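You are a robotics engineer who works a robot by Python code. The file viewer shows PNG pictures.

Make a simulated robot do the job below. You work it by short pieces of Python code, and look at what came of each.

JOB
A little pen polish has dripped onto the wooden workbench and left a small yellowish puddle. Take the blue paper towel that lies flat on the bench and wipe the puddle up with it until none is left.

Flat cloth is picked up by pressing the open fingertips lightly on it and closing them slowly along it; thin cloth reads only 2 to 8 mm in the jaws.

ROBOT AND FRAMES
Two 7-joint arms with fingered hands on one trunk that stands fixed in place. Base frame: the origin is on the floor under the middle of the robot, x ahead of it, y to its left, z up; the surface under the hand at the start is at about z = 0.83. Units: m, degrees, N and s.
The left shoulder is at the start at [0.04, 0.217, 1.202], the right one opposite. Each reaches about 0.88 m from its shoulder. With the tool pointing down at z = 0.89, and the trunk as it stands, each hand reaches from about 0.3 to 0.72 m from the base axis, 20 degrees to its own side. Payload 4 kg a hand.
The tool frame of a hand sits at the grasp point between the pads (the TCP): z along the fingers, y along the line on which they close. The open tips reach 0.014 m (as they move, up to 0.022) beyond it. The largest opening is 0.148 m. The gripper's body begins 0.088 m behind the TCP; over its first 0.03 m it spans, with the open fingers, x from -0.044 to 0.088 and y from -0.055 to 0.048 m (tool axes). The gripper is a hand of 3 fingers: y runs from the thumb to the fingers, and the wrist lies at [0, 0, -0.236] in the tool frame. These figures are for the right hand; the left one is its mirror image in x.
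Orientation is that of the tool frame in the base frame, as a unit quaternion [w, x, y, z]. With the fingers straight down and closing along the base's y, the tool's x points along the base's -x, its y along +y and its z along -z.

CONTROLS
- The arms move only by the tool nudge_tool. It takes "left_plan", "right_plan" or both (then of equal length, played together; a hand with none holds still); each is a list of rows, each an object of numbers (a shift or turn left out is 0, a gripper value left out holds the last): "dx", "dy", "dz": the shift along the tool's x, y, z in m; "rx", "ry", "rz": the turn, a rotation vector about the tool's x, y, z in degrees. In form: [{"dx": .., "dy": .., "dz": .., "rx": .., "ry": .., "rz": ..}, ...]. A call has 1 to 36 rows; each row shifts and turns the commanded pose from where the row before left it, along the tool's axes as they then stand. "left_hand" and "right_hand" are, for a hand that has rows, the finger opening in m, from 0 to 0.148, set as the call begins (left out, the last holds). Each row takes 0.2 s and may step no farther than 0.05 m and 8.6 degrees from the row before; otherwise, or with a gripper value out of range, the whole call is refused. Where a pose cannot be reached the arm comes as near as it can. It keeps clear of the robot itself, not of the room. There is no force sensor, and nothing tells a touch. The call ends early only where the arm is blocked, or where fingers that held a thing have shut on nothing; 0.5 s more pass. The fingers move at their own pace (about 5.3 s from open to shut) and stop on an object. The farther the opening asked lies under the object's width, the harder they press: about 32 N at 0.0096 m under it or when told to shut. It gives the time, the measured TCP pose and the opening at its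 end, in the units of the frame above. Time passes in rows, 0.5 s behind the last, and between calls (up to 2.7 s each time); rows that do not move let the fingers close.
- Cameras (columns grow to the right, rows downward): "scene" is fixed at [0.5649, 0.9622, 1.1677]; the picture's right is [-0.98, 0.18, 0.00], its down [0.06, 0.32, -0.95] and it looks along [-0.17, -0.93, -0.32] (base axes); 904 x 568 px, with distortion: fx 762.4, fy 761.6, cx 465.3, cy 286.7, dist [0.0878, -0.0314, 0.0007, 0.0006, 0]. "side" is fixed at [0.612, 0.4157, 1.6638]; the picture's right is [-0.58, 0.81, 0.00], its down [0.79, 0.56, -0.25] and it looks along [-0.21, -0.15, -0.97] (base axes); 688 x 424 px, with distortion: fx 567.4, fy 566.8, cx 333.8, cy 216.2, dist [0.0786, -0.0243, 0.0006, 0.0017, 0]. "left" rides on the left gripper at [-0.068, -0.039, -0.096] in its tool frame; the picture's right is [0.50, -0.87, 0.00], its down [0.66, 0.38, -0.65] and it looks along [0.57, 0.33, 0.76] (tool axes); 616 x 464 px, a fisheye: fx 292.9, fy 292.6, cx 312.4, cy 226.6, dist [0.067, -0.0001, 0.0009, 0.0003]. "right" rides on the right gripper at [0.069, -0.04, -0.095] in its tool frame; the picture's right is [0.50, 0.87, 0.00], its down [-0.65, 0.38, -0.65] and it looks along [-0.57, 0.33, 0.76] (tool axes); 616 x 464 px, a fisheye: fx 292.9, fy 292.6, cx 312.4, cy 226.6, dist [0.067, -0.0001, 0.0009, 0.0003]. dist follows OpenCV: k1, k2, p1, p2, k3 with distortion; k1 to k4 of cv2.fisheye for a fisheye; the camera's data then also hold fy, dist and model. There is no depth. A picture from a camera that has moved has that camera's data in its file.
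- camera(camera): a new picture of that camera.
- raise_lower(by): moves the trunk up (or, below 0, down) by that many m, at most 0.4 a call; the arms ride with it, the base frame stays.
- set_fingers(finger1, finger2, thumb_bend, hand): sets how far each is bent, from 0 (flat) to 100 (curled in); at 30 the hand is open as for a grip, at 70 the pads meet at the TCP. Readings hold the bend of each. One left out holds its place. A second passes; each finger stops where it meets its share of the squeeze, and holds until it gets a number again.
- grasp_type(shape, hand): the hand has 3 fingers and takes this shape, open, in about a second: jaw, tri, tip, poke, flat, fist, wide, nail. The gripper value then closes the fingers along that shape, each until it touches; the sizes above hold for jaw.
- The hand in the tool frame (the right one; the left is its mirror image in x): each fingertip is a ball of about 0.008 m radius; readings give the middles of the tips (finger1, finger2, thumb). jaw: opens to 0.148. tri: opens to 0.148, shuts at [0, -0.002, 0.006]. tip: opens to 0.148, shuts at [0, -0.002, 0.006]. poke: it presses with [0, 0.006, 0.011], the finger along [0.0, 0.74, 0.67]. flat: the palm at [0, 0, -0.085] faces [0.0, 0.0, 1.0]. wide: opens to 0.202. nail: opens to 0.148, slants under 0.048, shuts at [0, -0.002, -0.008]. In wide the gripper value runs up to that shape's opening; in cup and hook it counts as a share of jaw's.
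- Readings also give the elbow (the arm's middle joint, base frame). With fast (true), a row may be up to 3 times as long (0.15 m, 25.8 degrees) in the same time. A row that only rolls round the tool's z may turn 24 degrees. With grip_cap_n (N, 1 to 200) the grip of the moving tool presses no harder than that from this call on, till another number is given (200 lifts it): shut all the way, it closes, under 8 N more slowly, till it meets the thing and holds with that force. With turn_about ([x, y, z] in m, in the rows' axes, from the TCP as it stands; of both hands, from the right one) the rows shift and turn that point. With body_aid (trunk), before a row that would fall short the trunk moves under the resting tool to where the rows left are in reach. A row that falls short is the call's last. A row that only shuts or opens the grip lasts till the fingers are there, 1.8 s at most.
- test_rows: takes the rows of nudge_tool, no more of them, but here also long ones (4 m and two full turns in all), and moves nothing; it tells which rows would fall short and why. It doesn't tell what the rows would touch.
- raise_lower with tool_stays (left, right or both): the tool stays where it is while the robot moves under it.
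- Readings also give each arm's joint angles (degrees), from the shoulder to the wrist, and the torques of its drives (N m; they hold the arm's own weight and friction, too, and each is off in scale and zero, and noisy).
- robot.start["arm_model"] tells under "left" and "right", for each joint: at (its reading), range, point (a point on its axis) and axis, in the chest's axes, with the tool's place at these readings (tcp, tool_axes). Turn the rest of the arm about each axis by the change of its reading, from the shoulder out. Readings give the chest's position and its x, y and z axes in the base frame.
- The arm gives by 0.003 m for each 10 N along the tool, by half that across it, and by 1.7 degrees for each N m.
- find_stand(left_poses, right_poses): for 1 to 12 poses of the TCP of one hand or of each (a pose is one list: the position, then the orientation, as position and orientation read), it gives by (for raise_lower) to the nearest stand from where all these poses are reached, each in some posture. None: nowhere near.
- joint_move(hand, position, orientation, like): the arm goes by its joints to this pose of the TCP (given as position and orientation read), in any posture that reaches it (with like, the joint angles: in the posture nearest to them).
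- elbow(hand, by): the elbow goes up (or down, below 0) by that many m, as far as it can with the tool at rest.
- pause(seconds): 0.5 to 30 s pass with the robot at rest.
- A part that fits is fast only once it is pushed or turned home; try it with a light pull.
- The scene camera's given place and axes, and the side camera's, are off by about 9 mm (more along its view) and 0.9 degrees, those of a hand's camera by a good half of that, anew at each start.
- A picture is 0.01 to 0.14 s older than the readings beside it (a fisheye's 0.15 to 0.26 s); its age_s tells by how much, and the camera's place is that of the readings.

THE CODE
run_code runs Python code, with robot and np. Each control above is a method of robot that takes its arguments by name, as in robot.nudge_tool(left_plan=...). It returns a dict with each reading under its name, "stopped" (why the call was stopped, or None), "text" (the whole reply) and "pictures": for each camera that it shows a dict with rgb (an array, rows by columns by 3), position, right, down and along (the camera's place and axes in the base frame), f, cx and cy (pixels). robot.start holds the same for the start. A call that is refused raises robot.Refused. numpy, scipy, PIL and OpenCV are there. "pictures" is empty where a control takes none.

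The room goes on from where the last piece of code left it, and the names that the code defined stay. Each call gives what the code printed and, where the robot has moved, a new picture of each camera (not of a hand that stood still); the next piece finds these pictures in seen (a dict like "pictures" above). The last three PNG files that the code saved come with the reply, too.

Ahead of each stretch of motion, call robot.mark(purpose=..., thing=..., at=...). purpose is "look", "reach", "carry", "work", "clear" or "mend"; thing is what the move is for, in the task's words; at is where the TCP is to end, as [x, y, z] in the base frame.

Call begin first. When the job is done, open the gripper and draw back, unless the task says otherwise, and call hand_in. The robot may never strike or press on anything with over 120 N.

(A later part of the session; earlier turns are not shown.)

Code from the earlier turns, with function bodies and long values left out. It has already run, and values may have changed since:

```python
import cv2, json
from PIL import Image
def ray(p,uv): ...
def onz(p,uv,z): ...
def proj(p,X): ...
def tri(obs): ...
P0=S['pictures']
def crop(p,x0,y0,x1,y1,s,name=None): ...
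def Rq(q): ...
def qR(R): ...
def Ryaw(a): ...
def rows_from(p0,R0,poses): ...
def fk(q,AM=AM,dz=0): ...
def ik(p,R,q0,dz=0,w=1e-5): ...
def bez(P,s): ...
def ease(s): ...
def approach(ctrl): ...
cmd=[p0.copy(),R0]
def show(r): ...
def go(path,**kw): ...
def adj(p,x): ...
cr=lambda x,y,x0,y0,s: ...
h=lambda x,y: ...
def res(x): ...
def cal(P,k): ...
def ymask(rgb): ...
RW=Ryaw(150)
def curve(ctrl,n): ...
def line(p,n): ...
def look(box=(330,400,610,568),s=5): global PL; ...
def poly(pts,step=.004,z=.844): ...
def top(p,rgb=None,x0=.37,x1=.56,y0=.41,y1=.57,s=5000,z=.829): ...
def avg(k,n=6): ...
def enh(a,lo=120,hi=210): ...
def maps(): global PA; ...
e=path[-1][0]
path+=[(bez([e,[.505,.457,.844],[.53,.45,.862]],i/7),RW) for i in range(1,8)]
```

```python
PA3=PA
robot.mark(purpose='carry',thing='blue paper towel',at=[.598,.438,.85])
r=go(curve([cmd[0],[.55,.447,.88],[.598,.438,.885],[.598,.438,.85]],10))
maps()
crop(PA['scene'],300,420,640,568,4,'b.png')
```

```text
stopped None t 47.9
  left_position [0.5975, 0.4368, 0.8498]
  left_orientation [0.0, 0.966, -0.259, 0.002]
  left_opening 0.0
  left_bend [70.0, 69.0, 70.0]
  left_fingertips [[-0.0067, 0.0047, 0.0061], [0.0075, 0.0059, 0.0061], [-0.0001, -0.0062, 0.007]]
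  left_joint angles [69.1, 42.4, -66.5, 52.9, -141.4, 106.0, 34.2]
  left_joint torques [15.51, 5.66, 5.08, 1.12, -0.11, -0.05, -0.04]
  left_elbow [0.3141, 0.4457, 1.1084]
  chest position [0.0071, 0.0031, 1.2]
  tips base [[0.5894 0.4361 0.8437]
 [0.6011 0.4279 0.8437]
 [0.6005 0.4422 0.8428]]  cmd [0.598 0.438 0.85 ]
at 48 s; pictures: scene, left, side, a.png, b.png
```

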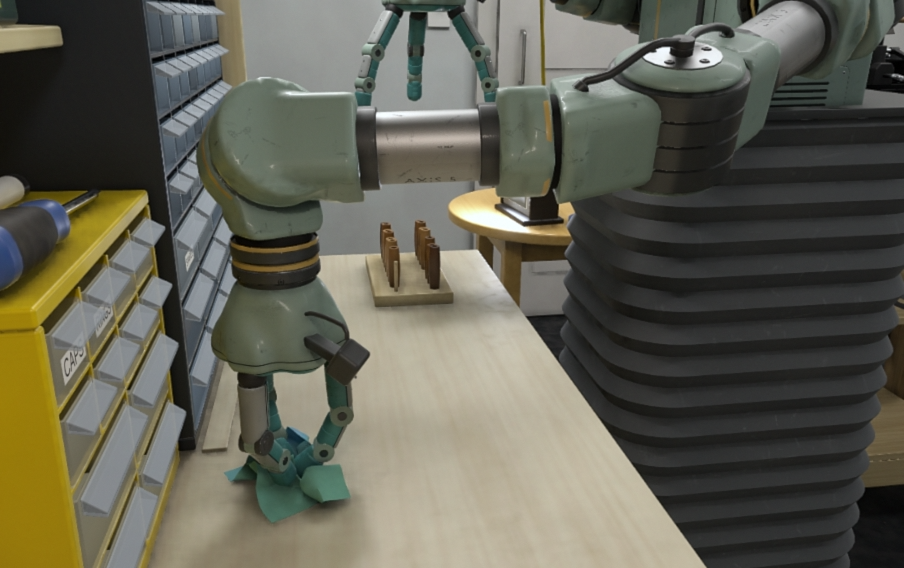

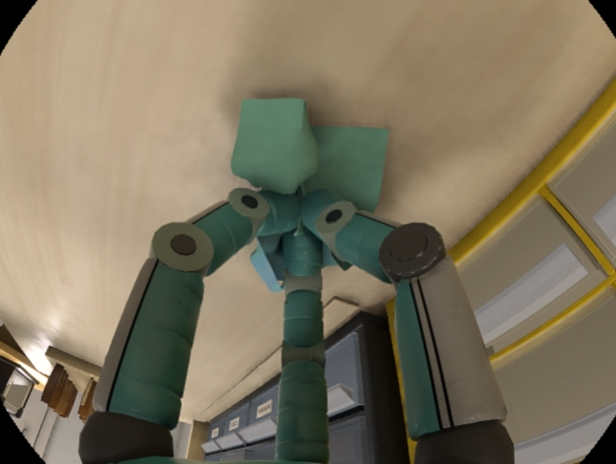

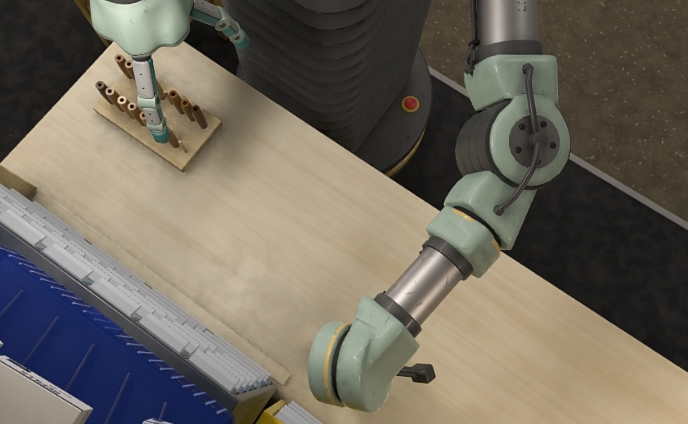

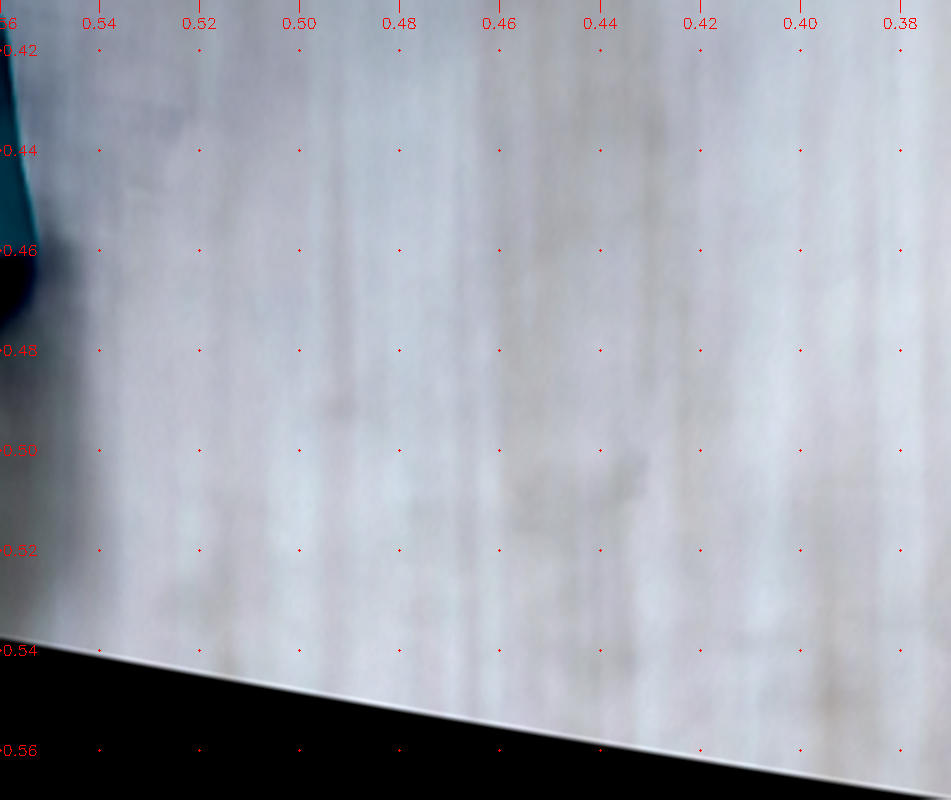

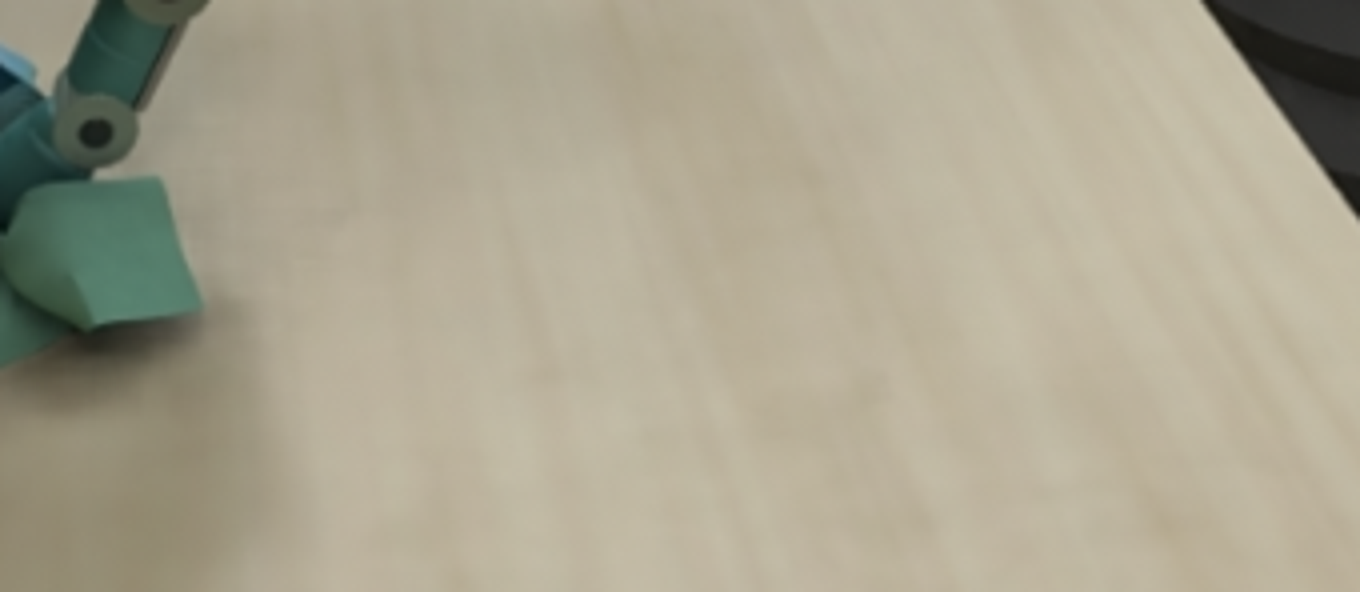

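```python
robot.mark(purpose='clear',thing='blue paper towel',at=[.53,.42,.97])
path=line([.598,.438,.855],8)
path+=curve([path[-1][0],[.598,.438,.92],[.58,.435,.95],[.53,.42,.97]],15)
r=go(path,left_hand=.12)
PA={k:avg(k,3) for k in ('scene','left','side')}
crop(PA['scene'],160,400,640,568,3,'a.png')
crop(PA['left'],60,0,500,320,3,'b.png')
```

```text
stopped None t 54.1
  left_position [0.528, 0.4184, 0.9697]
  left_orientation [0.0, 0.966, -0.258, 0.002]
  left_opening 0.1203
  left_bend [38.0, 37.0, 37.0]
  left_fingertips [[-0.0589, 0.0336, 0.0048], [0.0588, 0.0339, 0.0058], [0.0001, -0.0681, 0.006]]
  left_joint angles [77.1, 56.3, -67.5, 83.8, -142.8, 125.1, 41.5]
  left_joint torques [13.74, 5.38, 6.42, 0.89, -0.03, 0.15, 0.01]
  left_elbow [0.2618, 0.5042, 1.1648]
  chest position [0.0066, 0.0033, 1.2001]
  tips base [[0.4602 0.4186 0.9646]
 [0.5621 0.3597 0.9641]
 [0.5621 0.4774 0.9638]]  cmd [0.53 0.42 0.97]
at 54 s; pictures: scene, left, side, a.png, b.png
```

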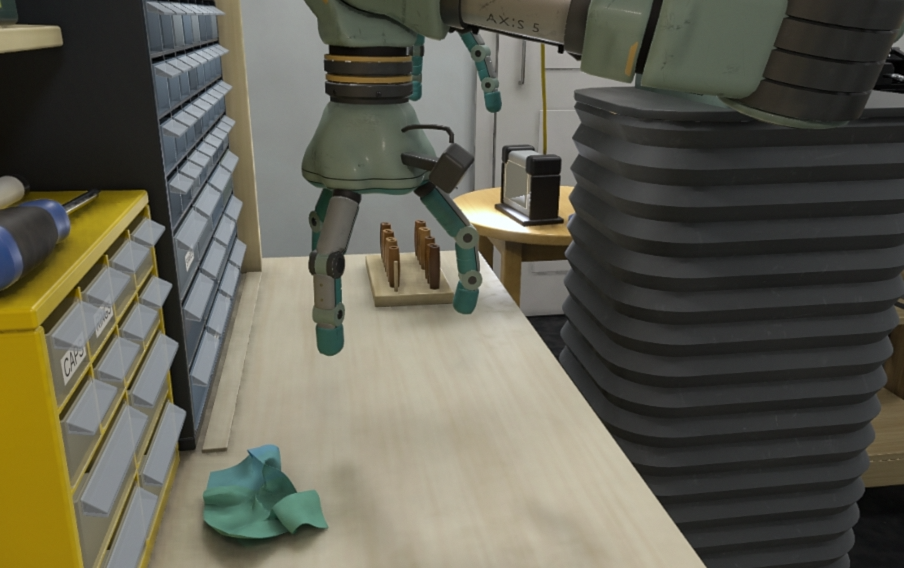

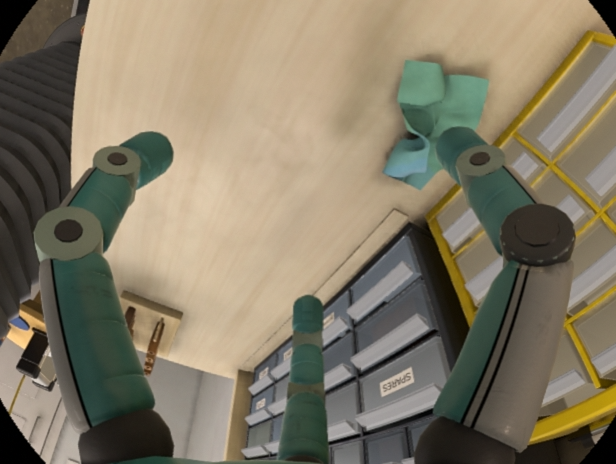

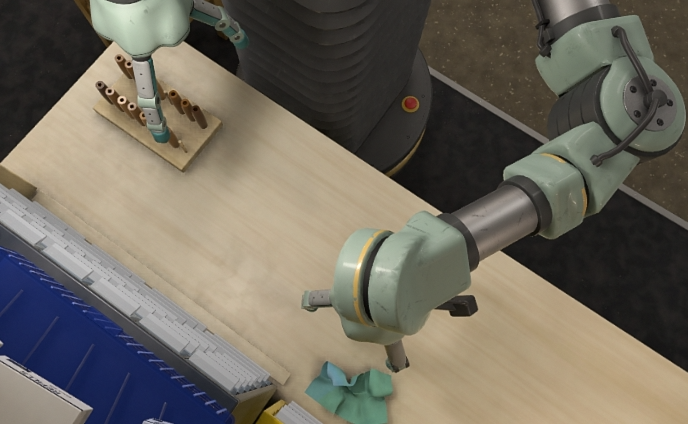

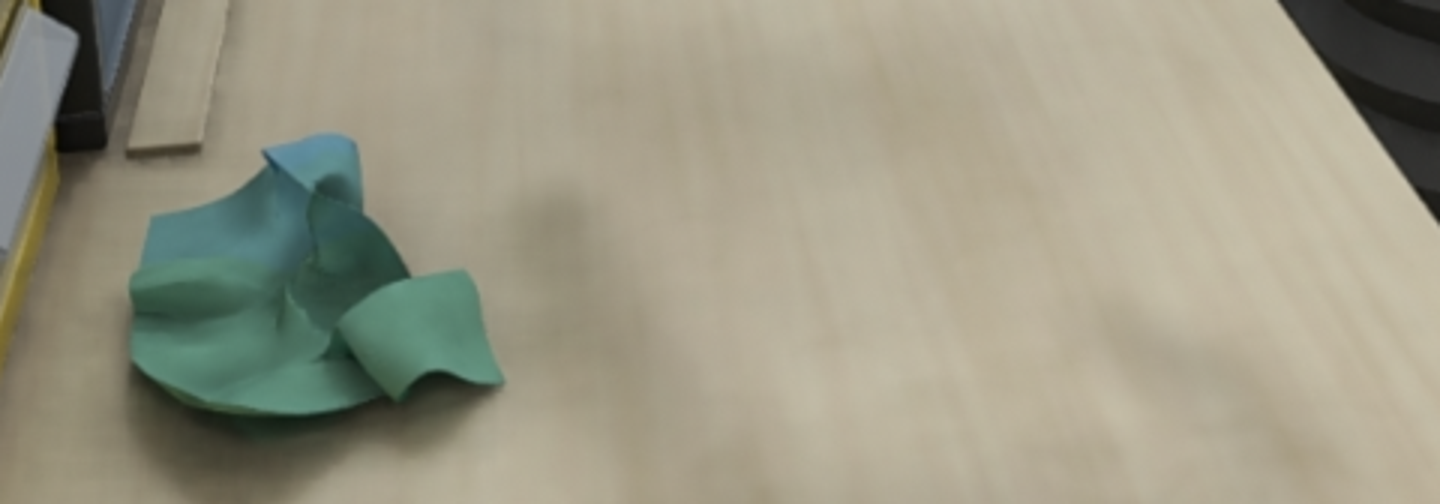

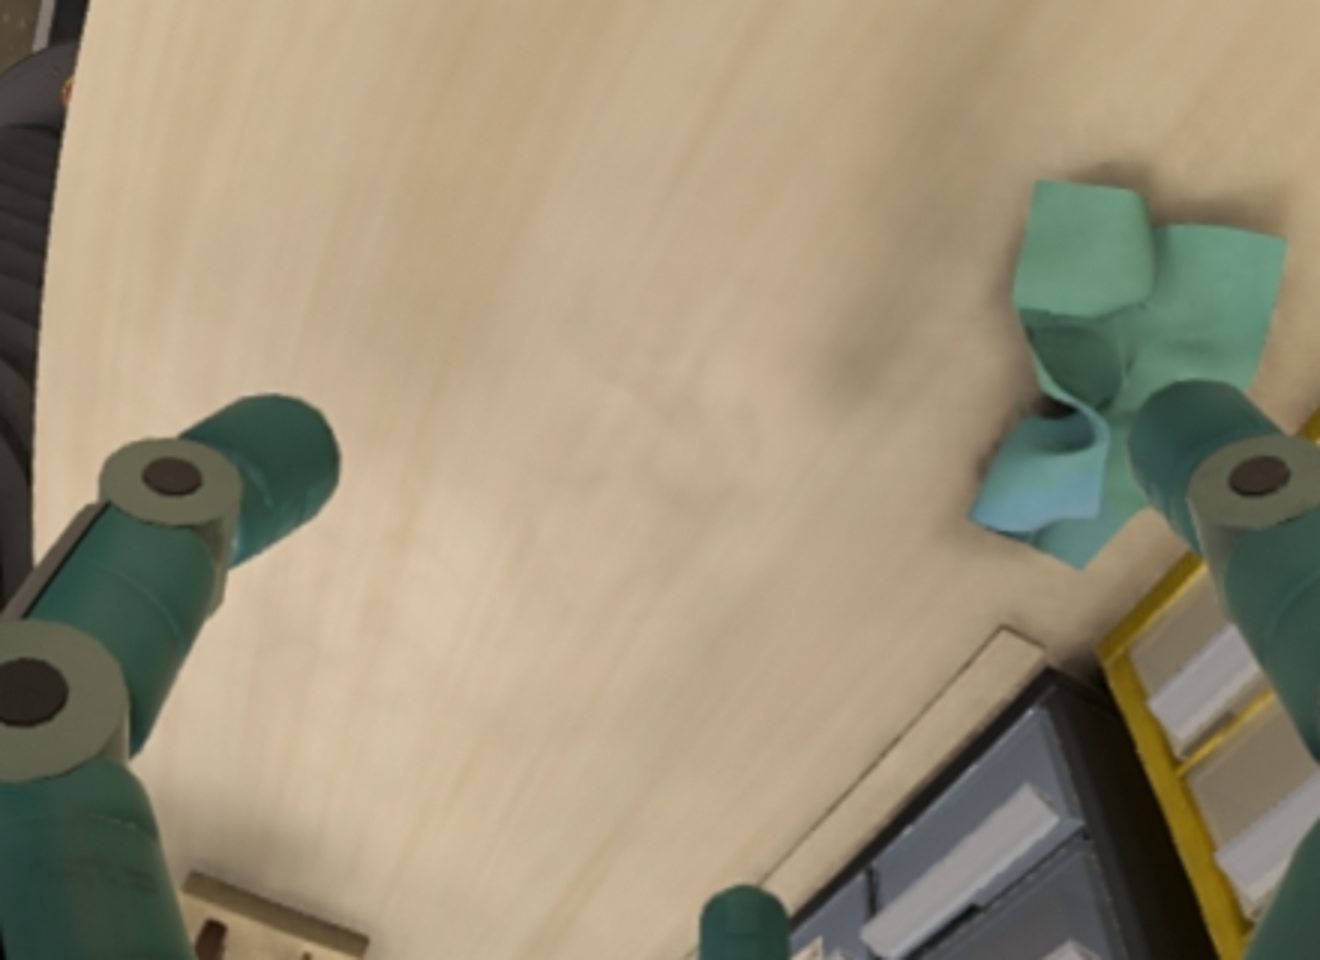

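Request:
hand_in()

```text
Handed in.
```

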